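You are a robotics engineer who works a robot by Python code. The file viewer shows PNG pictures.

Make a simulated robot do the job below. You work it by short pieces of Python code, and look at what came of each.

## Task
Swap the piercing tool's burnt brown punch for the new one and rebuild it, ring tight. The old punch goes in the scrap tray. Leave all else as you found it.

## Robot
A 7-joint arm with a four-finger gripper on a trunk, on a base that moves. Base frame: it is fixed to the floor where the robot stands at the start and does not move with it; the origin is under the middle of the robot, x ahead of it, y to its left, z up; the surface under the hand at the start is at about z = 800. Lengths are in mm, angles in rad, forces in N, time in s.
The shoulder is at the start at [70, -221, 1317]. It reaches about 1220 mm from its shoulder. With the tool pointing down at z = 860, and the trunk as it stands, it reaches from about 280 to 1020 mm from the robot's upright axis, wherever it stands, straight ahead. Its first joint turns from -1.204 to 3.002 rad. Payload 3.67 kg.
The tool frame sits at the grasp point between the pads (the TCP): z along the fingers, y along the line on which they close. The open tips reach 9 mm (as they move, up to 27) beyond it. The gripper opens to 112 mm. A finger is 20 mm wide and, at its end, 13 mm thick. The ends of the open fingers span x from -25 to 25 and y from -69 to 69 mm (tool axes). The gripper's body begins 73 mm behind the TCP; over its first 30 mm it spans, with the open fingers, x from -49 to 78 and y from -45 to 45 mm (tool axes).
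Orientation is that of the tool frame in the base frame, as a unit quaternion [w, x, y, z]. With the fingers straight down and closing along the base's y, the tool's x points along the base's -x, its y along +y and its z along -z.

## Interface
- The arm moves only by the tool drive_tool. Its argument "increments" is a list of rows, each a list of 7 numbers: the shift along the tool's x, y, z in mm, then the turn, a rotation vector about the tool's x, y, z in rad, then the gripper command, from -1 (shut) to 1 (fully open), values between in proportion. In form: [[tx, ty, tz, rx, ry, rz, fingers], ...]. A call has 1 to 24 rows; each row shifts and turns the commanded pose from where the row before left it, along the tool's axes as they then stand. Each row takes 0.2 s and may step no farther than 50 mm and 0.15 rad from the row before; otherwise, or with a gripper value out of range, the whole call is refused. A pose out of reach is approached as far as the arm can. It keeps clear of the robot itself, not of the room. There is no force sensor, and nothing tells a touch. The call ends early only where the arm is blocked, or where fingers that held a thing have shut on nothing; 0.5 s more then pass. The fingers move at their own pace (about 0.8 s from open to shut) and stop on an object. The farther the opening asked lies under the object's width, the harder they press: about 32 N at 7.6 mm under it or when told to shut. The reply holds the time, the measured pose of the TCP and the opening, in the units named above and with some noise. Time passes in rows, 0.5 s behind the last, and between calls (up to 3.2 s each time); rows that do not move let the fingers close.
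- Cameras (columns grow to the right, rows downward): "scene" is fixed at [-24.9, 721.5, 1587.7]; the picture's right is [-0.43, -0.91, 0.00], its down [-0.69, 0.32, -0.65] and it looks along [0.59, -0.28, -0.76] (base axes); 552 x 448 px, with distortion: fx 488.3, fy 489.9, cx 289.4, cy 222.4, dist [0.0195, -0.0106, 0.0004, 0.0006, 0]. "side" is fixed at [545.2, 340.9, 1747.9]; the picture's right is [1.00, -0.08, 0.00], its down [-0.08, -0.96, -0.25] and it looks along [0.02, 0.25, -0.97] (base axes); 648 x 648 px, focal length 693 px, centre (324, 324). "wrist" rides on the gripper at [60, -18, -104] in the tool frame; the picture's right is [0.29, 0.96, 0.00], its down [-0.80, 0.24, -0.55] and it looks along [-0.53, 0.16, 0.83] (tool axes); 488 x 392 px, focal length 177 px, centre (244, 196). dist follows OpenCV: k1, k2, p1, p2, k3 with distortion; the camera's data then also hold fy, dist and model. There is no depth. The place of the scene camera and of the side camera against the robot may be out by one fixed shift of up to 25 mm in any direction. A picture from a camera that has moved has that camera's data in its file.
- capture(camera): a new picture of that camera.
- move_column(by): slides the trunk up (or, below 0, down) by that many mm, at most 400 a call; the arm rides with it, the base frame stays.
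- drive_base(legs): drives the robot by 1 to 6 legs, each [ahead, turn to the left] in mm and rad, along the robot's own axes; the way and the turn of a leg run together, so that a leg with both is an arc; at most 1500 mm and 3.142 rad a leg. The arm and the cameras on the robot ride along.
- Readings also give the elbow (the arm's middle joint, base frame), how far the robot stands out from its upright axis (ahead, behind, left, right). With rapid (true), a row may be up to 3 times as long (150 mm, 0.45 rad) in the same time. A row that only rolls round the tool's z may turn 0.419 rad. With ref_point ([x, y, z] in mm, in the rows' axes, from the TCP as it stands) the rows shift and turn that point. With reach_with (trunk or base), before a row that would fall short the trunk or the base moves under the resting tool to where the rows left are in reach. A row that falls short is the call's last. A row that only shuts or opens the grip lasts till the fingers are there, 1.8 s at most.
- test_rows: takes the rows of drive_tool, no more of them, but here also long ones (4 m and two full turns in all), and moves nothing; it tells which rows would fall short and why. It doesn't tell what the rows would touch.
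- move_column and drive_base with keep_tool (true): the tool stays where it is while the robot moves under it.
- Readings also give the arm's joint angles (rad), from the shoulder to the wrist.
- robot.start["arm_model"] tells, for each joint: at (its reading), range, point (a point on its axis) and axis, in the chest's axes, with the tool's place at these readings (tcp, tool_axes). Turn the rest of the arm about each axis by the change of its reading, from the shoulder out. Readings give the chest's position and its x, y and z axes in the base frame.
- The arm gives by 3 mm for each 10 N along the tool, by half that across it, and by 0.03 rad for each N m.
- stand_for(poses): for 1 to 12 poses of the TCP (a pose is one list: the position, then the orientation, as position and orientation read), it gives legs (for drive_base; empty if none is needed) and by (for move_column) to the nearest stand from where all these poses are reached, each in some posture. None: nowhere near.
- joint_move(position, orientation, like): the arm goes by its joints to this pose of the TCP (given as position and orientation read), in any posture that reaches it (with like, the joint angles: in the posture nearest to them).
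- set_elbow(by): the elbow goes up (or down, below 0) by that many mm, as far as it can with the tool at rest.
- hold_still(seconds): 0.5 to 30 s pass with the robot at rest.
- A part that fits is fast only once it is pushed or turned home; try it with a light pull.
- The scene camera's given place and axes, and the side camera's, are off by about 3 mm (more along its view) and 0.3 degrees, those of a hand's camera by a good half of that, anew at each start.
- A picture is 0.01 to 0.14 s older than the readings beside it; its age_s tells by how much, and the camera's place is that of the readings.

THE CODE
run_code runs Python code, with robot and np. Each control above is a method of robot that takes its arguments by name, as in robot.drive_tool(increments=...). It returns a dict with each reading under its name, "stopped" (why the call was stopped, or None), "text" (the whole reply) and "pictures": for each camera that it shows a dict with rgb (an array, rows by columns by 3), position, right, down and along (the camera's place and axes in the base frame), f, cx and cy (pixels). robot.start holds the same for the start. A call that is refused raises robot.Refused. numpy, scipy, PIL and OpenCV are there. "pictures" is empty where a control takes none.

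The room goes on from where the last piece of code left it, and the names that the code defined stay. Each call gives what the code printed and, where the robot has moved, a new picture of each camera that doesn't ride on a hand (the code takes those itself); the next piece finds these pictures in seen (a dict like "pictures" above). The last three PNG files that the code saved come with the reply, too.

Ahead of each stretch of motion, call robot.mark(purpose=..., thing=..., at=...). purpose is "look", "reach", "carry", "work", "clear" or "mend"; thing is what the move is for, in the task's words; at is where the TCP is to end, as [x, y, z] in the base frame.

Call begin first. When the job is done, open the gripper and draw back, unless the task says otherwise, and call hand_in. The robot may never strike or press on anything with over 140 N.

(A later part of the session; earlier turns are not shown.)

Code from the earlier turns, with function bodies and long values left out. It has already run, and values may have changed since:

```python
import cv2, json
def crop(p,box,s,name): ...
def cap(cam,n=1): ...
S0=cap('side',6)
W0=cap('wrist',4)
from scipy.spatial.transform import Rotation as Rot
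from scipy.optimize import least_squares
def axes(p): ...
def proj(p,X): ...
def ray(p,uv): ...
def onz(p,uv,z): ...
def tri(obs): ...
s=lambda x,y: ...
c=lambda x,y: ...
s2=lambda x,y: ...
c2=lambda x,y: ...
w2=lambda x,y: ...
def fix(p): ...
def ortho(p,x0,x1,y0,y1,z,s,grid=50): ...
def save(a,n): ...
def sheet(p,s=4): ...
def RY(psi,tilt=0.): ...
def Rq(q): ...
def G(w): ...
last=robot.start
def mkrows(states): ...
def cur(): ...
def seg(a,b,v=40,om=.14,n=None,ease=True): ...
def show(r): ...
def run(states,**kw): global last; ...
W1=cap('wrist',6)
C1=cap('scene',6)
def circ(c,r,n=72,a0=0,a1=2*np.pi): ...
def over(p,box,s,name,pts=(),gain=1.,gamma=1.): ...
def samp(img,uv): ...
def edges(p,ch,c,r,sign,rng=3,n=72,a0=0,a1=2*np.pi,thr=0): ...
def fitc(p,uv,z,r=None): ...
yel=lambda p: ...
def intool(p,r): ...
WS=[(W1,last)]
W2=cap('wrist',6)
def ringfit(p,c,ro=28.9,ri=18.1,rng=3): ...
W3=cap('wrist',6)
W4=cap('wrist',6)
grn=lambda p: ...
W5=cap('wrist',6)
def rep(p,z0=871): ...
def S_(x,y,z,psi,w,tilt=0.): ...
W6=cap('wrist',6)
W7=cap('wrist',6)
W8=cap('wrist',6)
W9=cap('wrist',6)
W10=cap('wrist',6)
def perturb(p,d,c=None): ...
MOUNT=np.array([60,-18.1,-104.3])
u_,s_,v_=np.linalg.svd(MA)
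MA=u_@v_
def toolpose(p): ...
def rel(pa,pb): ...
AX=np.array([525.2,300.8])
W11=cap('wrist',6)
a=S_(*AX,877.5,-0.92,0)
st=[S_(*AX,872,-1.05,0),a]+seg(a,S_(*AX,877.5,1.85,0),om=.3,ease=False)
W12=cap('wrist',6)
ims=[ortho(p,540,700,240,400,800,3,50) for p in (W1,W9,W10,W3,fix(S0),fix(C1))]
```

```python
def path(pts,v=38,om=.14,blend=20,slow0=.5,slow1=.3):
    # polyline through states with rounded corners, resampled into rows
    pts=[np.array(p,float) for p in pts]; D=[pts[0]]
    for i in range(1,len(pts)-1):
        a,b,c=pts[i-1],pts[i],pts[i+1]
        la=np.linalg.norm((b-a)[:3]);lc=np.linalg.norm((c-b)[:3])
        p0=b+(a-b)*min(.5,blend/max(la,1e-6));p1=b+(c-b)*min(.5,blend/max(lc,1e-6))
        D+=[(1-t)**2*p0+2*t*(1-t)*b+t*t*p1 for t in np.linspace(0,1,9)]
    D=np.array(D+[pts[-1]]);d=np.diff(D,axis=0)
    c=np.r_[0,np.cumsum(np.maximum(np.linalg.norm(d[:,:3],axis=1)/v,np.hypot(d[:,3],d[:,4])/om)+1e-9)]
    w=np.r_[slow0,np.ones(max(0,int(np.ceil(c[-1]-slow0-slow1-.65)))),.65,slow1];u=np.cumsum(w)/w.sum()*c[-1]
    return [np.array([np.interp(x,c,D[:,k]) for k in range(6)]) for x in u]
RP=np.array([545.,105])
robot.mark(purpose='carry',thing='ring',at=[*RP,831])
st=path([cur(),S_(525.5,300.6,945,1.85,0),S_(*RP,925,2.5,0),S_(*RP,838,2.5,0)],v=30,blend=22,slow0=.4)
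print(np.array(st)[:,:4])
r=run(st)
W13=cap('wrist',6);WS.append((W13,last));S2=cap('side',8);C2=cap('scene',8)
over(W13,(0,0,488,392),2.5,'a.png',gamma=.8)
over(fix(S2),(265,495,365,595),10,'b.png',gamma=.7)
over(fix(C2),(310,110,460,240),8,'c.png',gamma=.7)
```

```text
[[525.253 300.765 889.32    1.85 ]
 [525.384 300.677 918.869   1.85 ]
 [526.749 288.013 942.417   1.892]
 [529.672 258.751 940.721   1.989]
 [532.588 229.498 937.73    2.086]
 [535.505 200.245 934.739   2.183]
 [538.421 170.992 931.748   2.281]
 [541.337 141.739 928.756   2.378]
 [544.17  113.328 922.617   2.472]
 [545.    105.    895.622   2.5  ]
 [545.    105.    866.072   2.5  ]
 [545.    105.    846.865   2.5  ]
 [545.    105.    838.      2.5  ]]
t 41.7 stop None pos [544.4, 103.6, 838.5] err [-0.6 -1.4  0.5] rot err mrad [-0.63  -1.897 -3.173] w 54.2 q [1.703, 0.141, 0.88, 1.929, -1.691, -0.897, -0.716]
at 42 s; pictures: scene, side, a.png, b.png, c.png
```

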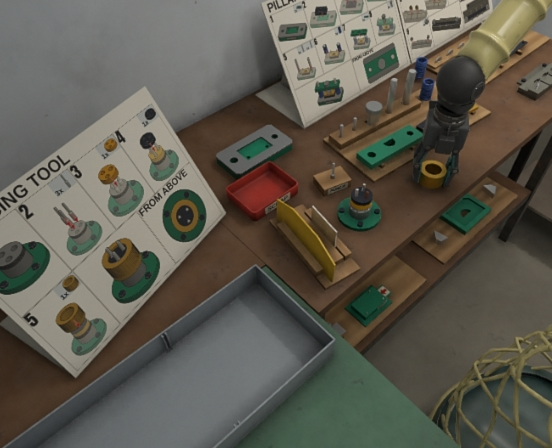

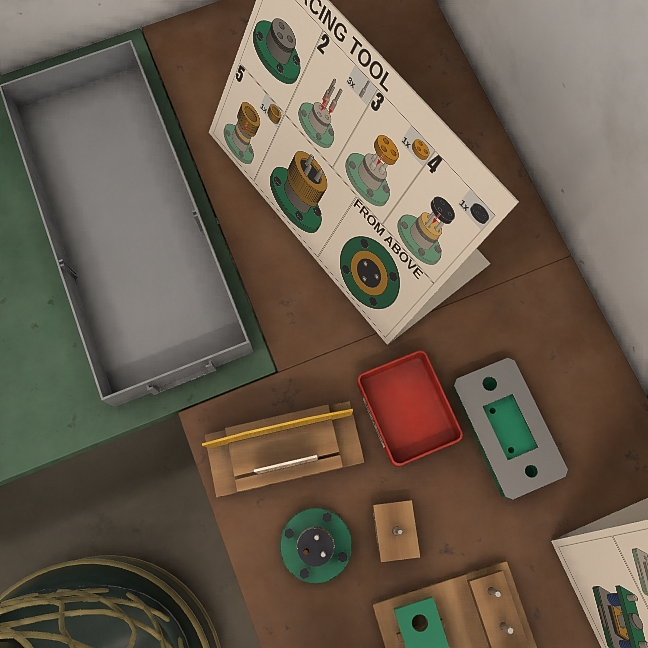

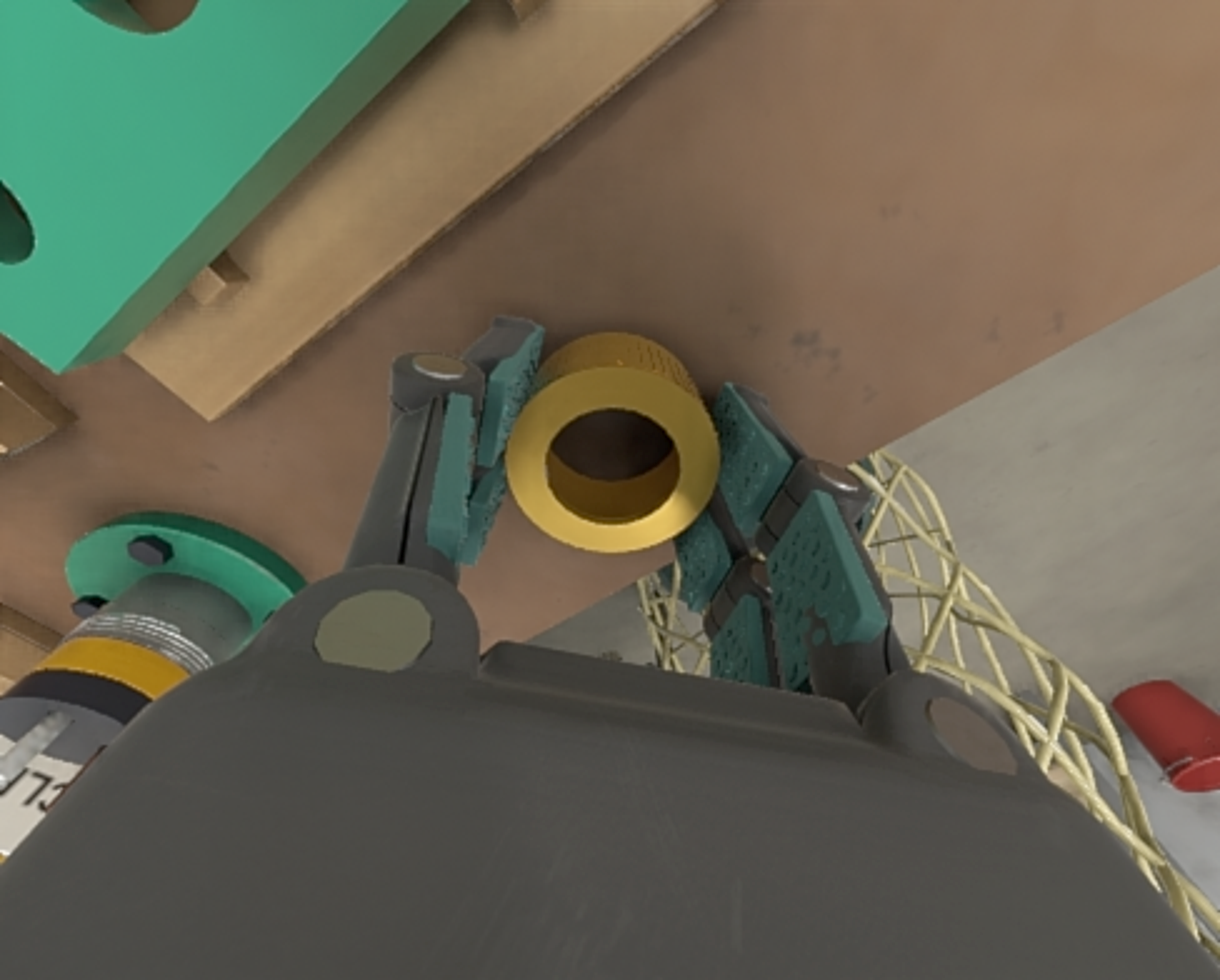

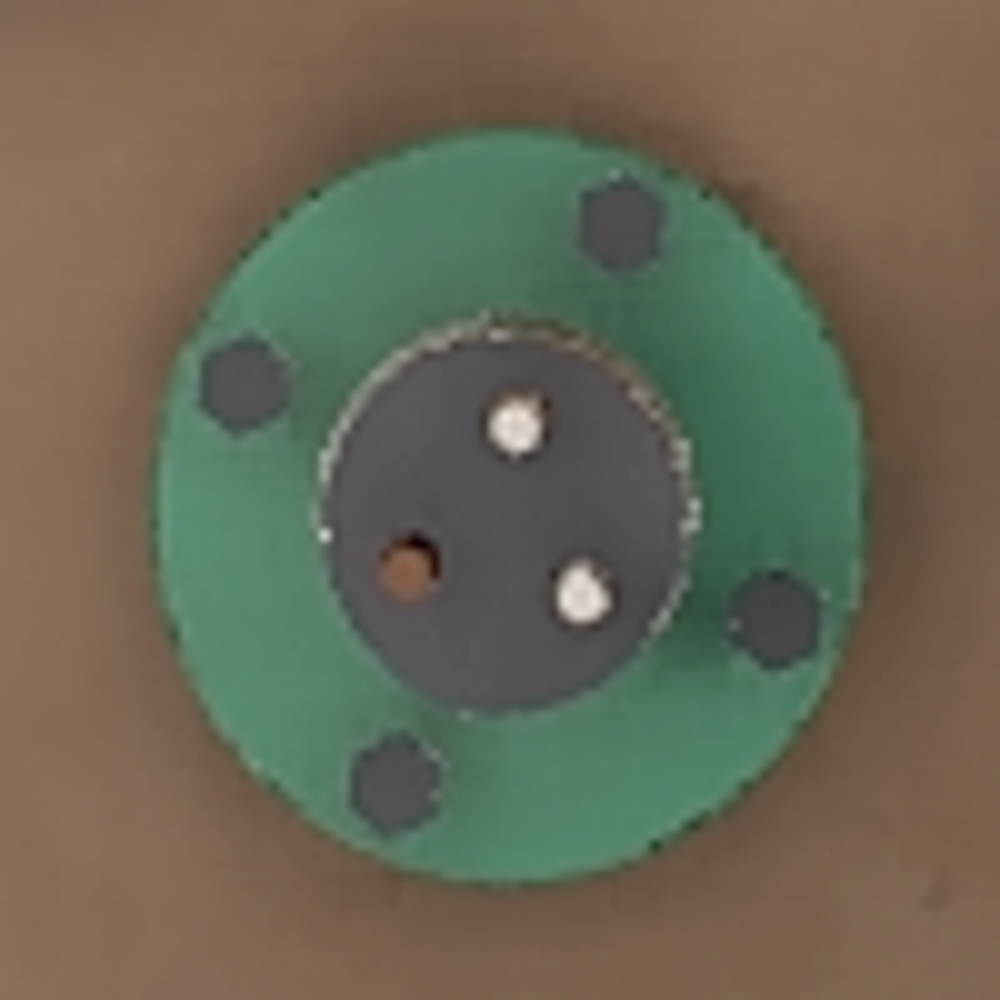

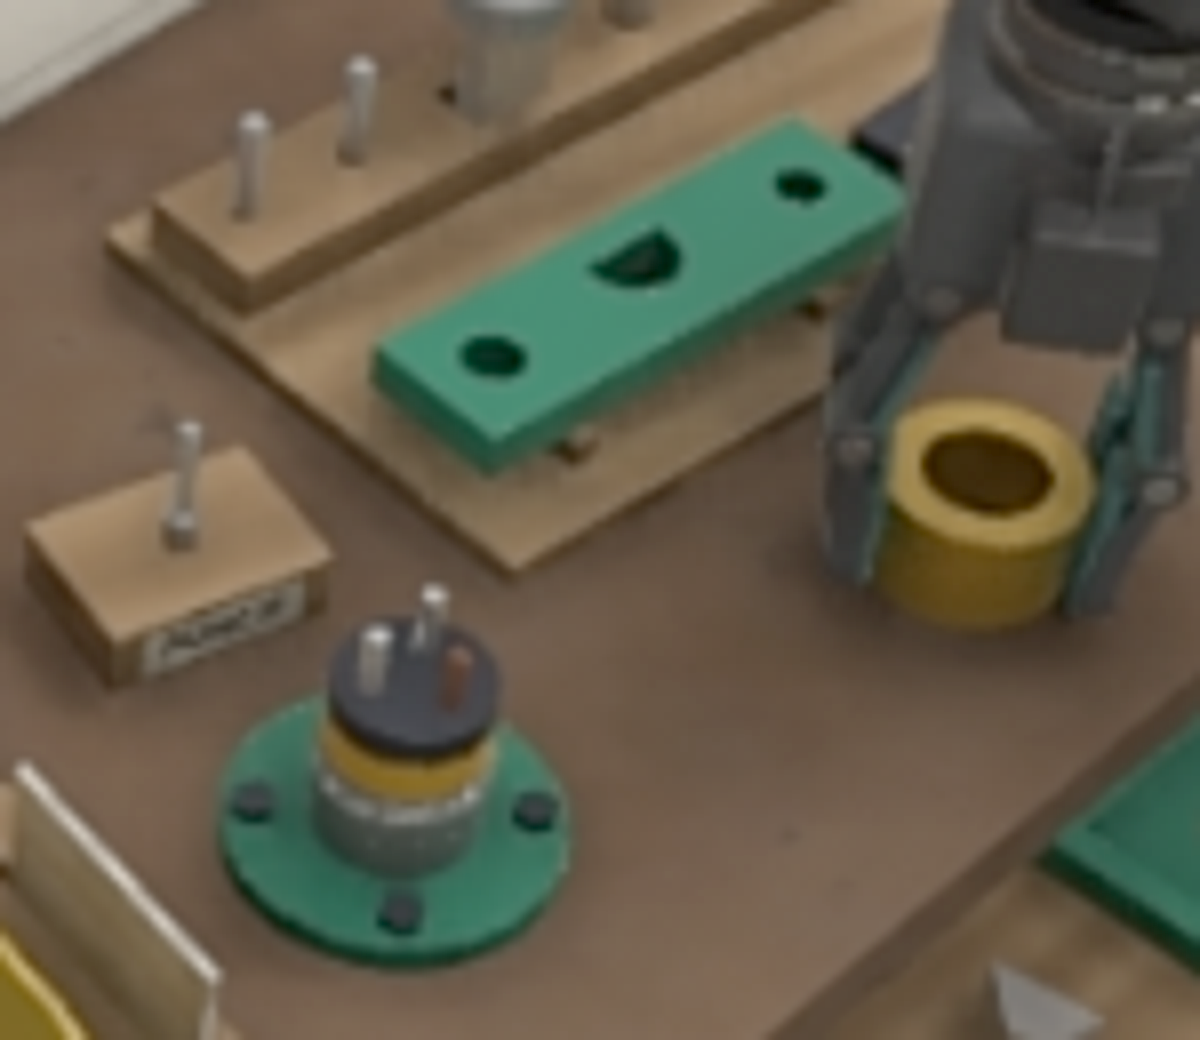

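```python
r=run([S_(*RP,833,2.5,0),S_(*RP,830.5,2.5,0)])
W14=cap('wrist',4);WS.append((W14,last))
robot.mark(purpose='clear',thing='ring',at=[*RP,880])
r=run([S_(*RP,830.5,2.5,72)])
W15=cap('wrist',4);WS.append((W15,last))
AX=np.array([525.6,300.9])
robot.mark(purpose='reach',thing='black disc',at=[*AX,882])
st=path([cur(),S_(*RP,925,2.5,72),S_(*AX,940,2.5,60),S_(*AX,905,2.5,60)],v=38,blend=30)
print(np.array(st)[:,:4])
r=run(st)
W16=cap('wrist',8);WS.append((W16,last))
over(W16,(150,90,370,270),6,'a.png',gamma=.7)
over(W13,(0,190,140,330),8,'b.png',[circ([*AX,z],rr,120) for z,rr in((810,46),(844,23),(856,22),(864,22))],gamma=.7)
```

```text
t 42.3 stop None pos [544.1, 104.3, 832.9] err [-0.9 -0.7  2.4] rot err mrad [-0.631 -1.898 -1.276] w 54.2 q [1.696, 0.138, 0.874, 1.922, -1.698, -0.892, -0.714]
t 43.0 stop None pos [544.0, 104.0, 830.6] err [-1.  -1.   0.1] rot err mrad [-0.63  -1.897 -3.173] w 71.7 q [1.695, 0.136, 0.871, 1.922, -1.702, -0.888, -0.71]
[[545.    105.    848.683   2.5  ]
 [545.    105.    885.05    2.5  ]
 [544.142 113.663 919.121   2.5  ]
 [540.757 147.847 928.281   2.5  ]
 [537.183 183.932 931.044   2.5  ]
 [533.61  220.017 933.807   2.5  ]
 [530.036 256.102 936.57    2.5  ]
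 [526.486 291.956 935.627   2.5  ]
 [525.6   300.9   915.91    2.5  ]
 [525.6   300.9   905.      2.5  ]]
t 45.4 stop None pos [525.0, 302.1, 906.0] err [-0.6  1.2  1. ] rot err mrad [-1.897  0.63  -3.173] w 60.7 q [1.716, -0.155, 1.059, 1.691, -1.475, -1.026, -0.717]
at 45 s; pictures: scene, side, a.png, b.png
```

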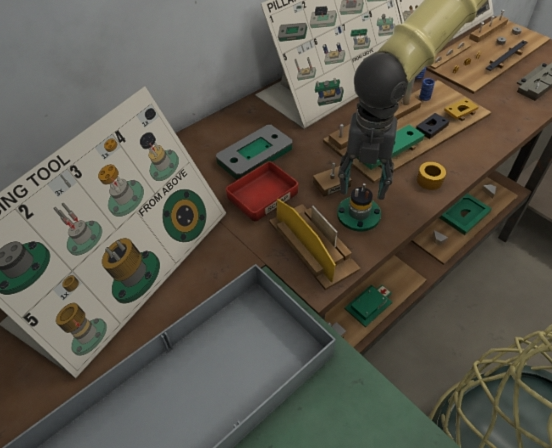

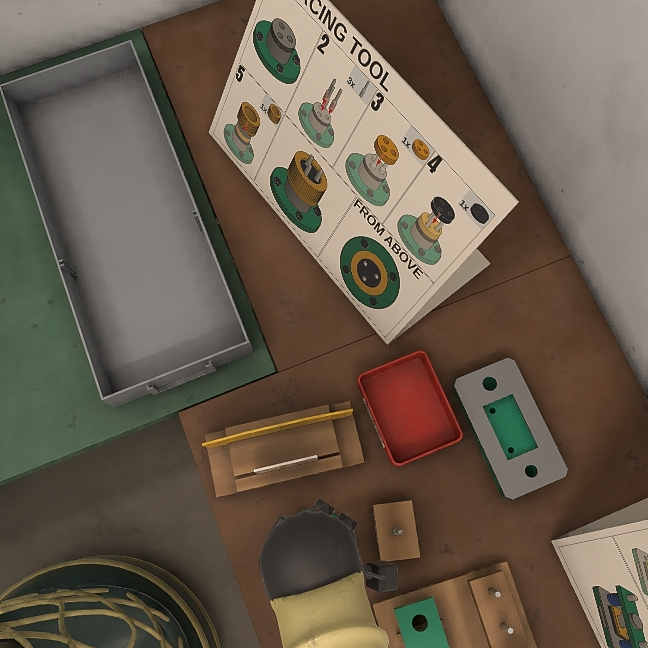

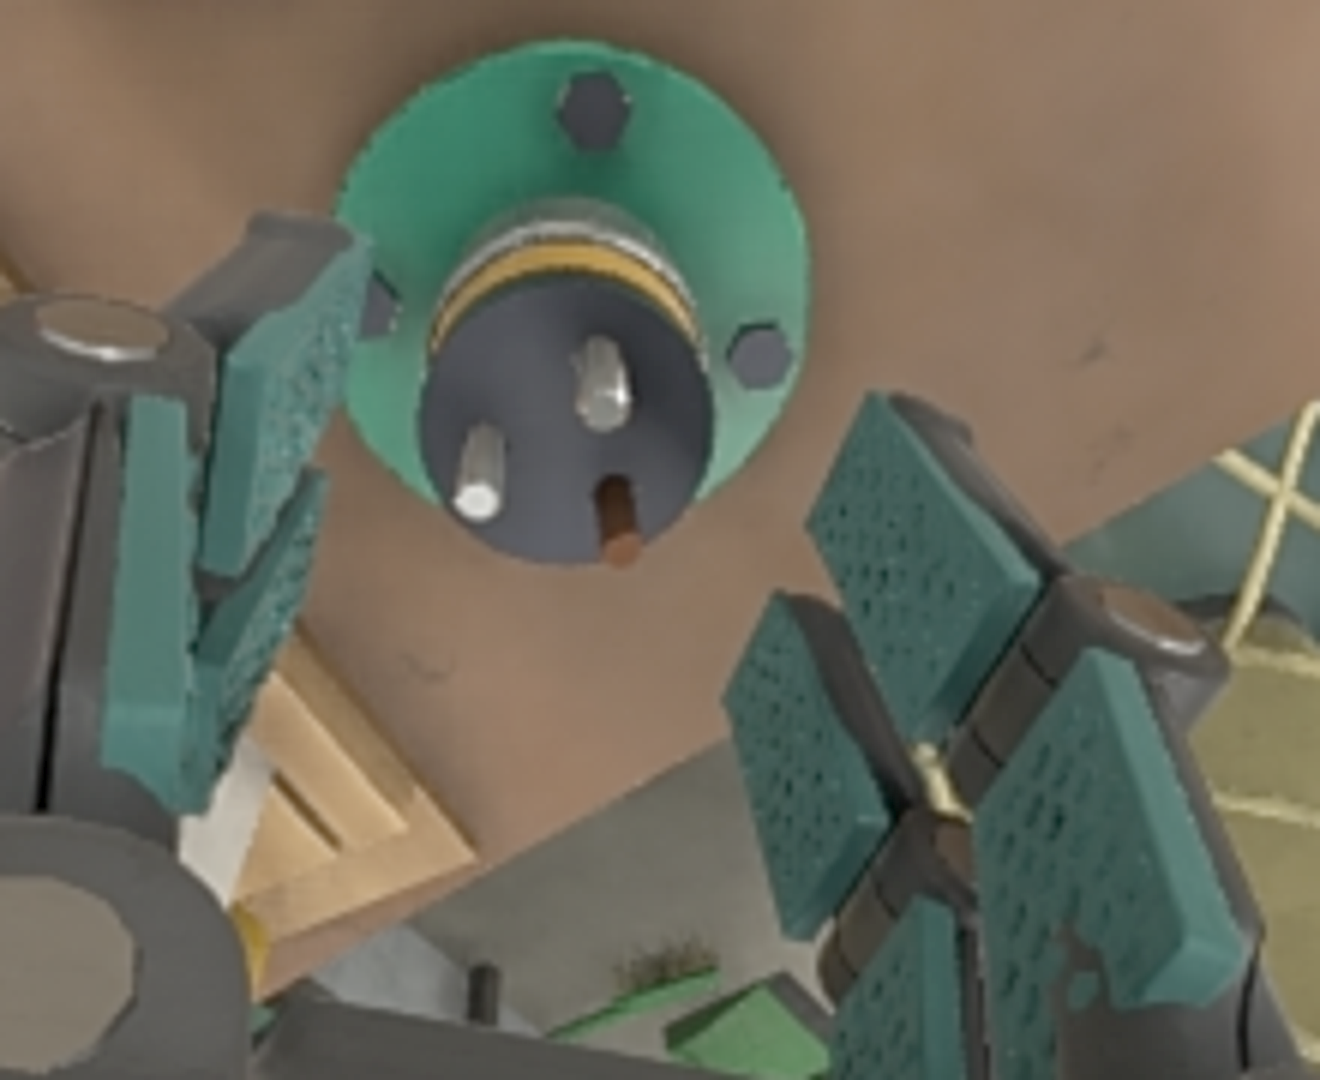

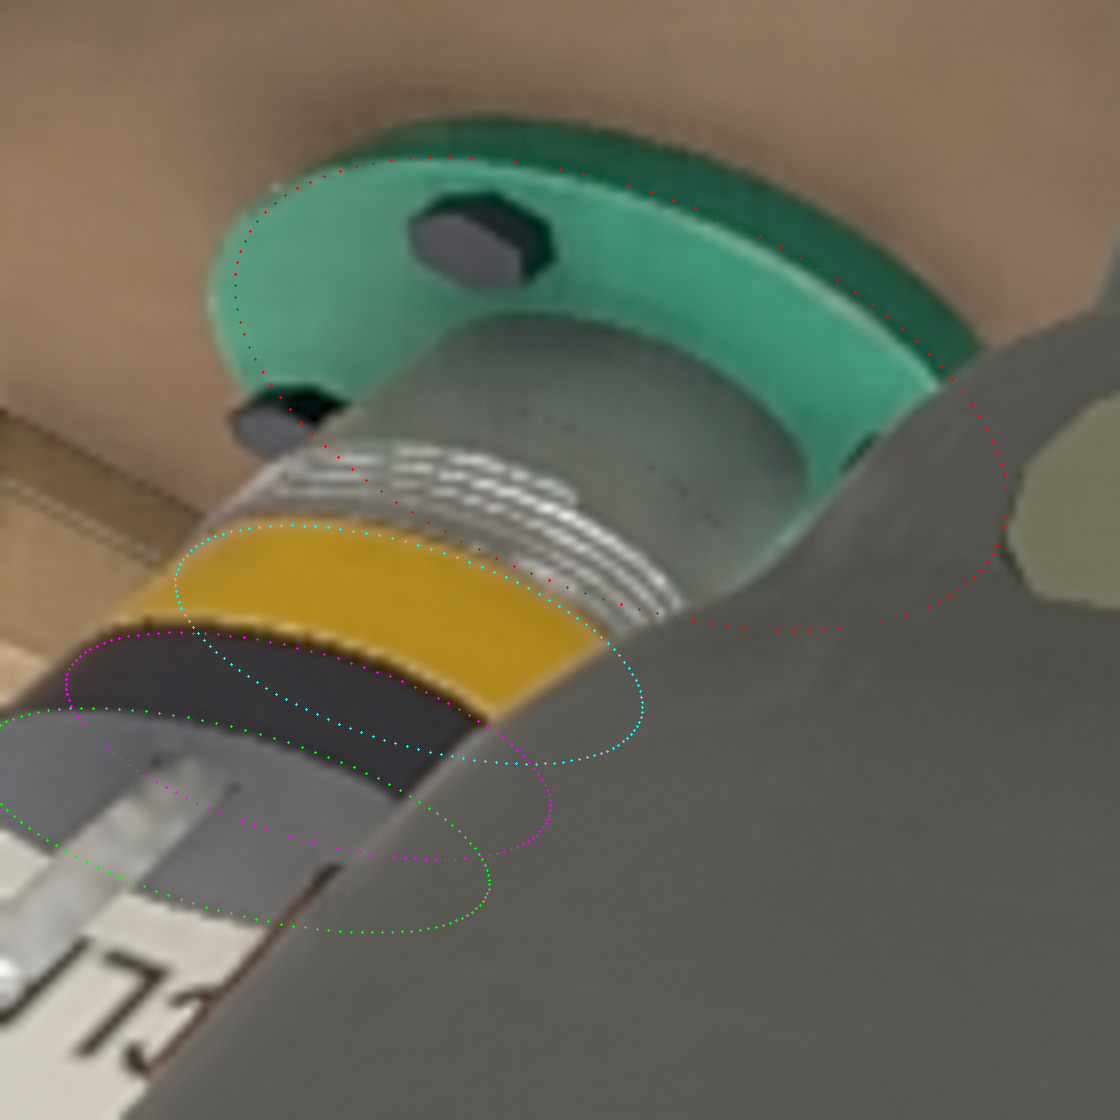

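```python
def tcam(p):
    q=dict(p);q['position']=MOUNT.copy();q['right'],q['down'],q['along']=MA;return q
for p in (W3,W4,W7,W9,W10,W12,W13,W14,W15):
    q=tcam(p); eo=edges(q,yel(q),[1,0,-1],29,-1,rng=4); a,b=fitc(q,eo,0),fitc(q,eo,2); z=2*(a[2]-29)/(a[2]-b[2]); print(round(z,2),fitc(q,eo,z))
def tips(p,uv,zs):
    for z in zs:
        X=np.array([onz(tcam(p),u,z) for u in uv]); print(z,'x',X[:,0].round(1),'y',X[:,1].round(1),'mean',X.mean(0)[:2],'span',X[4:,1].mean()-X[:4,1].mean())
tips(W0,np.array([(378,92),(373,225),(367,283),(364,368),(1063,294),(1001,383),(973,429),(927,494)])/4+[70,100],(5,7,9))
tips(W1,np.array([(138,252),(118,452),(103,542),(90,690),(1012,510),(925,668),(885,745),(812,870)])/7+[170,90],(14,16))
tips(W16,np.array([(376,243),(342,404),(327,478),(301,608),(880,393),(806,522),(776,592),(722,697)])/6+[150,90],(20,22,24))
for p in (W16,):
    e=edges(p,p['rgb'][...,1].astype(float),[*AX,864],22,1,thr=4); print([fitc(p,e,z) for z in (862,864)])
    e=edges(p,grn(p),[525.5,301,810],45,-1,rng=4,thr=12); print(fitc(p,e,810),toolpose(p)[0])
p=fix(S2);e=edges(p,p['rgb'][...,1].astype(float),[523.4,300.7,868],22,1,thr=4); print(fitc(p,e,864));e=edges(p,grn(p),[523.4,300,810],45,-1,rng=4,thr=12); print(fitc(p,e,810))
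```

```text
0.55 [ 1.284  0.965 29.     0.068 72.   ]
0.26 [ 1.477  0.849 29.     0.042 72.   ]
-1.71 [ 0.393  0.538 29.     0.069 72.   ]
-0.91 [ 0.29   0.637 29.     0.077 72.   ]
-1.06 [ 0.46   0.55  29.     0.075 72.   ]
-1.49 [ 0.382  0.499 29.     0.111 72.   ]
-1.29 [ 0.285  0.572 29.     0.095 72.   ]
-1.35 [ 0.242  0.661 29.     0.106 72.   ]
-3.97 [ 0.568  0.404 29.     0.08  72.   ]
5 x [ 25.9   4.9  -6.  -23.8  26.2   6.9  -4.2 -22. ] y [-56.3 -56.1 -56.6 -56.4  57.6  56.9  57.2  56.5] mean [0.979 0.336] span 113.39499592282257
7 x [ 25.3   3.9  -7.2 -25.3  25.6   5.9  -5.4 -23.5] y [-57.  -56.8 -57.3 -57.1  59.   58.2  58.6  57.8] mean [-0.101  0.673] span 115.46992722973607
9 x [ 24.7   2.8  -8.4 -26.9  25.    4.9  -6.5 -25. ] y [-57.7 -57.5 -58.  -57.8  60.4  59.6  60.   59.2] mean [-1.181  1.011] span 117.54485853664957
14 x [ 25.9   6.3  -3.9 -22.5  26.4   7.   -3.6 -23.1] y [-44.  -43.5 -43.9 -43.3  44.6  44.7  45.   44.7] mean [1.569 0.525] span 88.44465443668486
16 x [ 25.3   5.4  -5.  -23.9  25.8   6.1  -4.7 -24.5] y [-44.4 -44.  -44.3 -43.8  45.6  45.8  46.1  45.7] mean [0.581 0.84 ] span 89.93991486672178
20 x [ 25.7   5.7  -4.7 -25.2  26.1   7.2  -3.9 -22.8] y [-30.1 -30.4 -30.4 -30.6  32.3  30.9  31.4  30.9] mean [1.022 0.505] span 61.72016104432694
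22 x [ 25.2   4.9  -5.7 -26.6  25.5   6.4  -4.9 -24.1] y [-30.2 -30.6 -30.6 -30.8  33.1  31.7  32.2  31.7] mean [0.073 0.804] span 62.713244890575154
24 x [ 24.6   4.   -6.7 -28.   25.    5.5  -5.9 -25.5] y [-30.4 -30.8 -30.8 -31.   34.   32.5  33.   32.4] mean [-0.876  1.103] span 63.70632873682339
[array([525.168, 301.609,  22.275,   0.229,  72.   ]), array([525.968, 301.322,  21.975,   0.23 ,  72.   ])]
[525.607 301.508  46.356   0.169  49.   ] [525.048 301.885 905.324]
[523.221 300.39   21.926   0.228  72.   ]
[523.341 300.124  46.371   0.111  72.   ]
at 45 s; pictures: none, as the robot has not moved
```

```python
AX=np.array([526.1,300.9])
r=run([S_(*AX,892,2.5,56),S_(*AX,884,2.5,54),S_(*AX,881,2.5,54)])
W17=cap('wrist',8);WS.append((W17,last))
def discfit(p,c0,R=22,rng=3,ch=None,thr=4):
    q=tcam(p); ch=q['rgb'][...,1].astype(float) if ch is None else ch
    e=edges(q,ch,c0,R,1,rng=rng,thr=thr,a0=1.1,a1=2*np.pi-1.7); z0=c0[2]
    a,b=fitc(q,e,z0),fitc(q,e,z0+2); z=z0+2*(a[2]-R)/(a[2]-b[2]); return round(z,2),fitc(q,e,z)
print(discfit(W17,[0,0,17]),toolpose(W17)[0])
over(W17,(170,90,340,250),7,'a.png',gamma=.7)
```

```text
t 46.3 stop None pos [525.3, 301.0, 880.5] err [-0.8  0.1 -0.5] rot err mrad [ 0.     0.    -3.173] w 53.8 q [1.691, -0.171, 1.026, 1.669, -1.491, -1.0, -0.716]
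(np.float64(18.03), array([ 0.634,  0.815, 22.   ,  0.084, 66.   ])) [525.634 301.247 880.481]
at 46 s; pictures: scene, side, a.png
```

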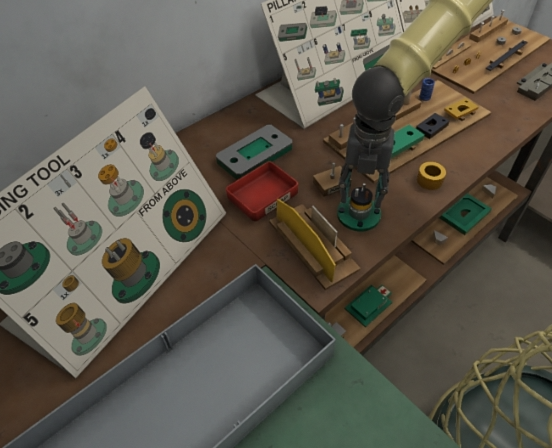

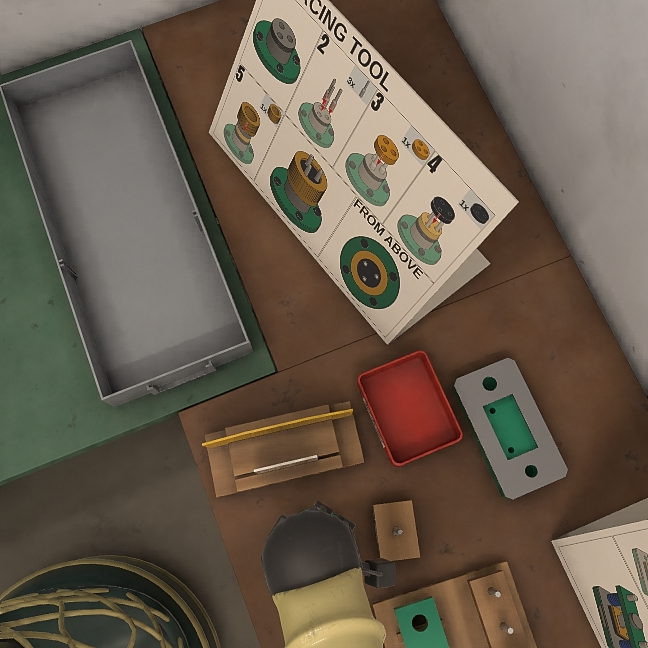

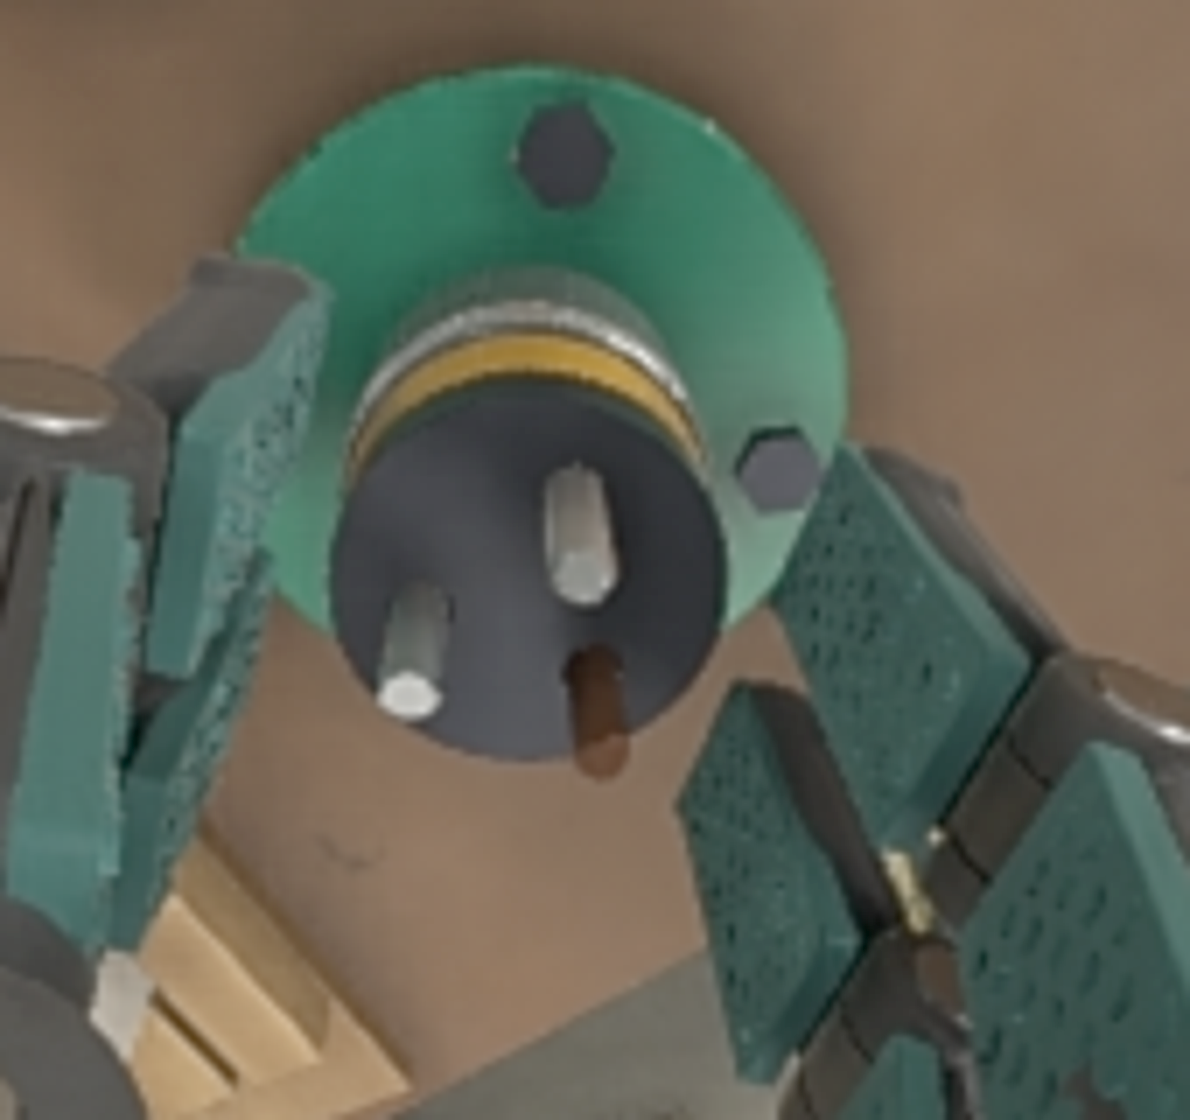

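```python
r=run([S_(*AX,881,2.5,37)])
W18=cap('wrist',8);WS.append((W18,last));print(discfit(W18,[0,0,17]))
robot.mark(purpose='carry',thing='black disc',at=[520,190,828])
r=run([S_(*AX,z,2.5,37) for z in (883,887,893,901,910,918)])
W19=cap('wrist',8);WS.append((W19,last));print(discfit(W19,[0,0,17]))
over(W18,(170,90,340,250),6,'a.png',gamma=.7);over(W19,(170,90,340,250),6,'b.png',gamma=.7)
over(fix(cap('scene',6)),(320,140,420,240),10,'c.png',gamma=.7)
```

```text
t 47.4 stop None pos [524.8, 300.3, 883.4] err [-1.3 -0.6  2.4] rot err mrad [ 0.     0.    -3.173] w 42.7 q [1.695, -0.169, 1.026, 1.672, -1.489, -1.0, -0.716]
(np.float64(18.33), array([ 0.462,  0.407, 22.   ,  0.238, 65.   ]))
t 49.0 stop None pos [526.5, 301.2, 919.5] err [0.4 0.3 1.5] rot err mrad [ 0.     0.    -3.173] w 42.7 q [1.738, -0.152, 1.068, 1.698, -1.452, -1.03, -0.724]
(np.float64(18.27), array([ 0.499,  0.447, 22.   ,  0.125, 70.   ]))
at 49 s; pictures: scene, side, a.png, b.png, c.png
```

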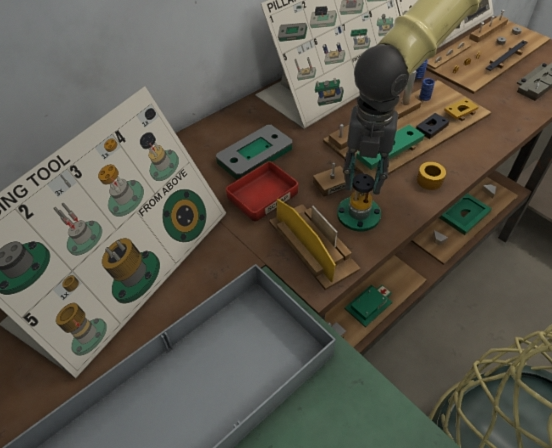

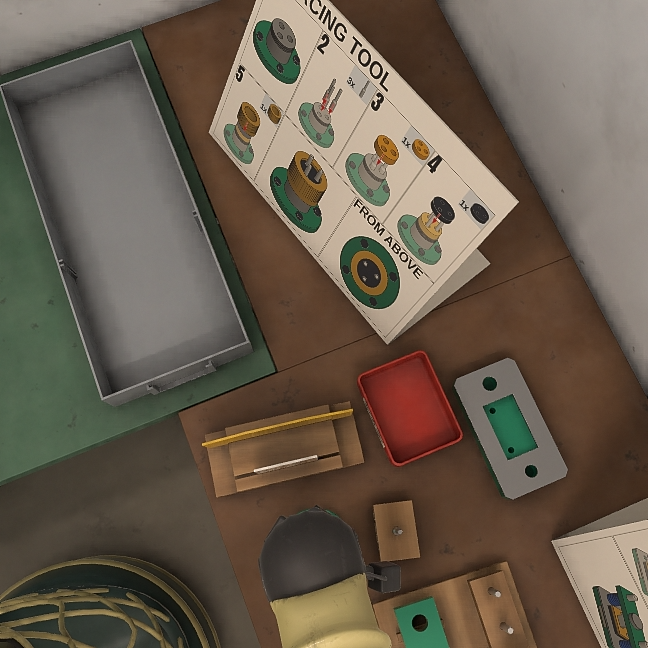

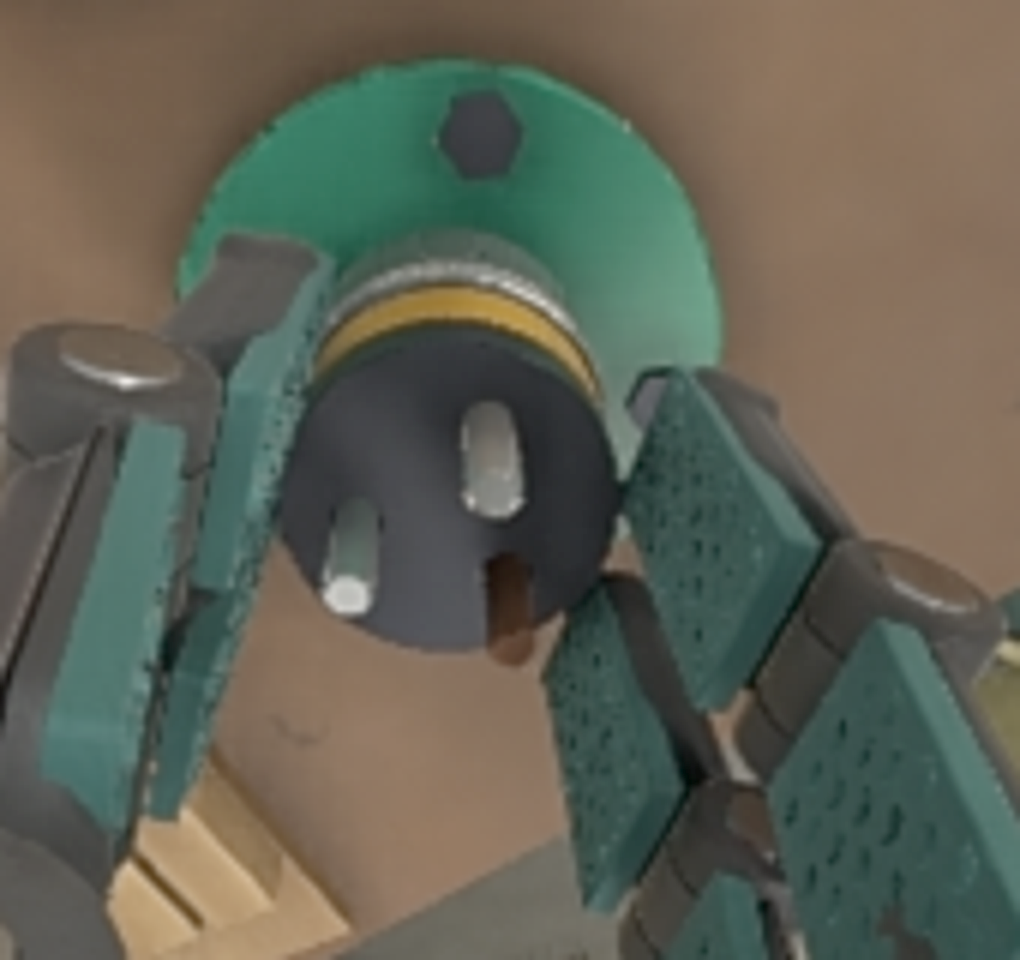

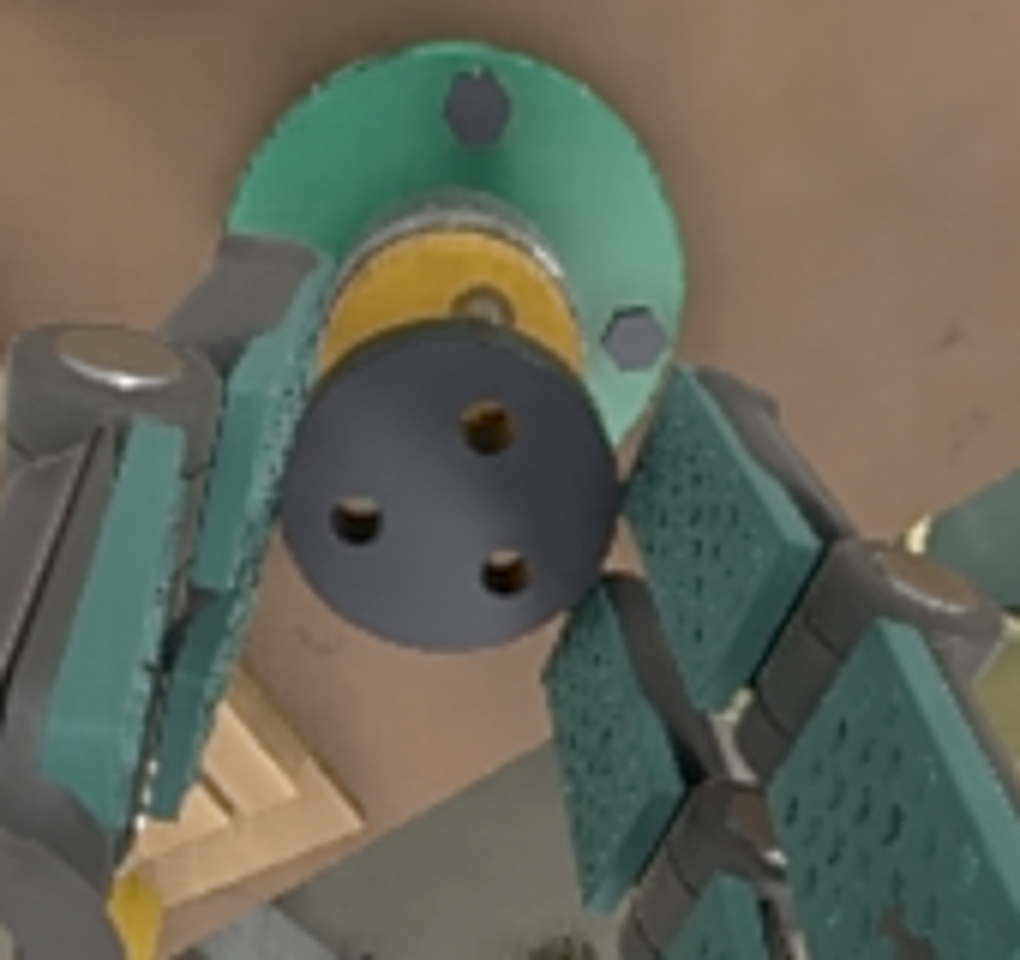

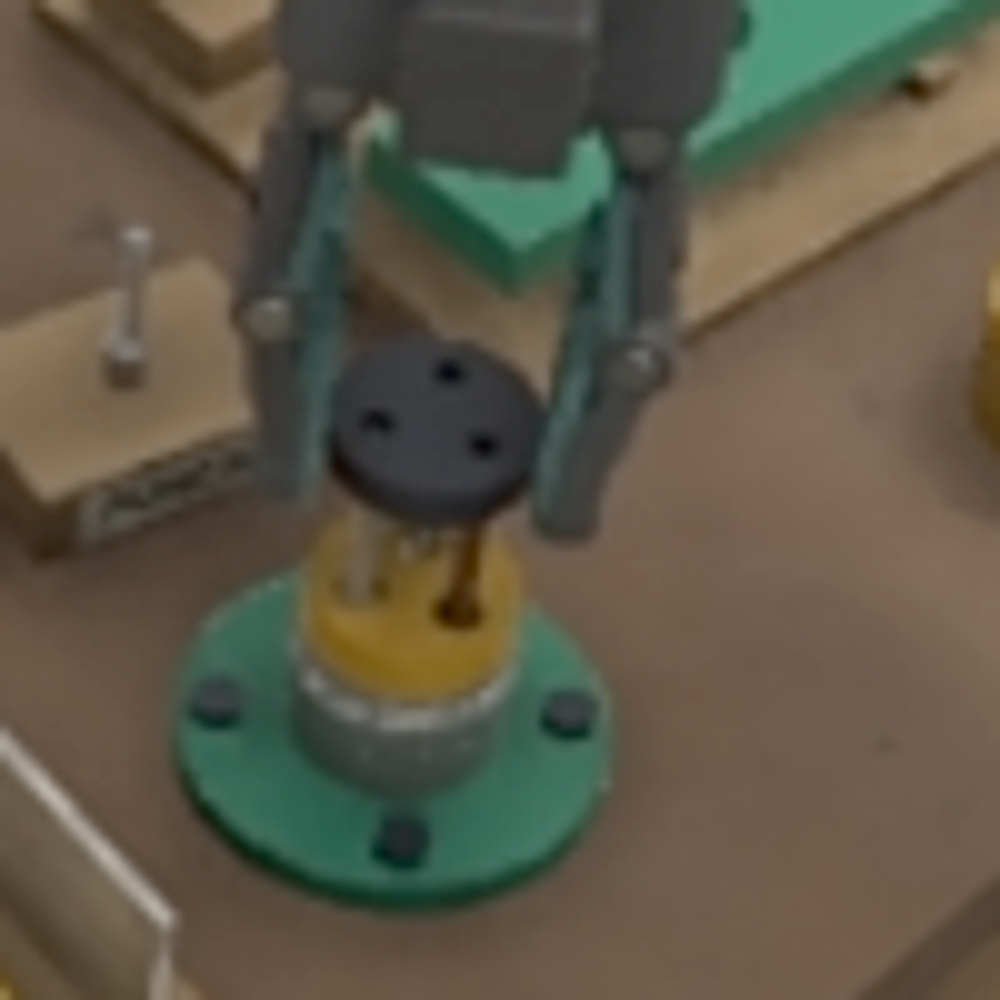

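```python
DP=np.array([520.,190])
st=path([cur(),S_(525.5,290,926,2.5,37),S_(*DP,922,2.5,37),S_(*DP,831,2.5,37)],v=28,blend=40,slow0=.4)+[S_(*DP,827.3,2.5,37)]
print(np.array(st)[:,:3])
r=run(st)
W20=cap('wrist',8);WS.append((W20,last));print(discfit(W20,[0,0,17]),toolpose(W20)[0])
S3=cap('side',8);C3=cap('scene',8)
over(W20,(0,100,360,340),4,'a.png',gamma=.8)
over(fix(S3),(275,505,355,585),12,'b.png',gamma=.7)
over(fix(C3),(320,130,460,240),8,'c.png',gamma=.7)
```

```text
[[525.619 292.169 923.254]
 [524.211 266.558 924.83 ]
 [522.797 240.854 924.034]
 [521.396 215.386 921.195]
 [520.297 195.401 906.127]
 [520.    190.    881.223]
 [520.    190.    855.468]
 [520.    190.    838.727]
 [520.    190.    831.   ]
 [520.    190.    827.3  ]]
t 51.2 stop None pos [519.2, 190.1, 831.1] err [-0.8  0.1  3.8] rot err mrad [-1.897  0.63  -3.173] w 42.7 q [1.672, -0.016, 0.918, 1.84, -1.649, -0.916, -0.649]
(np.float64(23.16), array([-0.569,  0.635, 24.153,  0.35 , 42.   ])) [519.993 189.58  828.352]
at 51 s; pictures: scene, side, a.png, b.png, c.png
```

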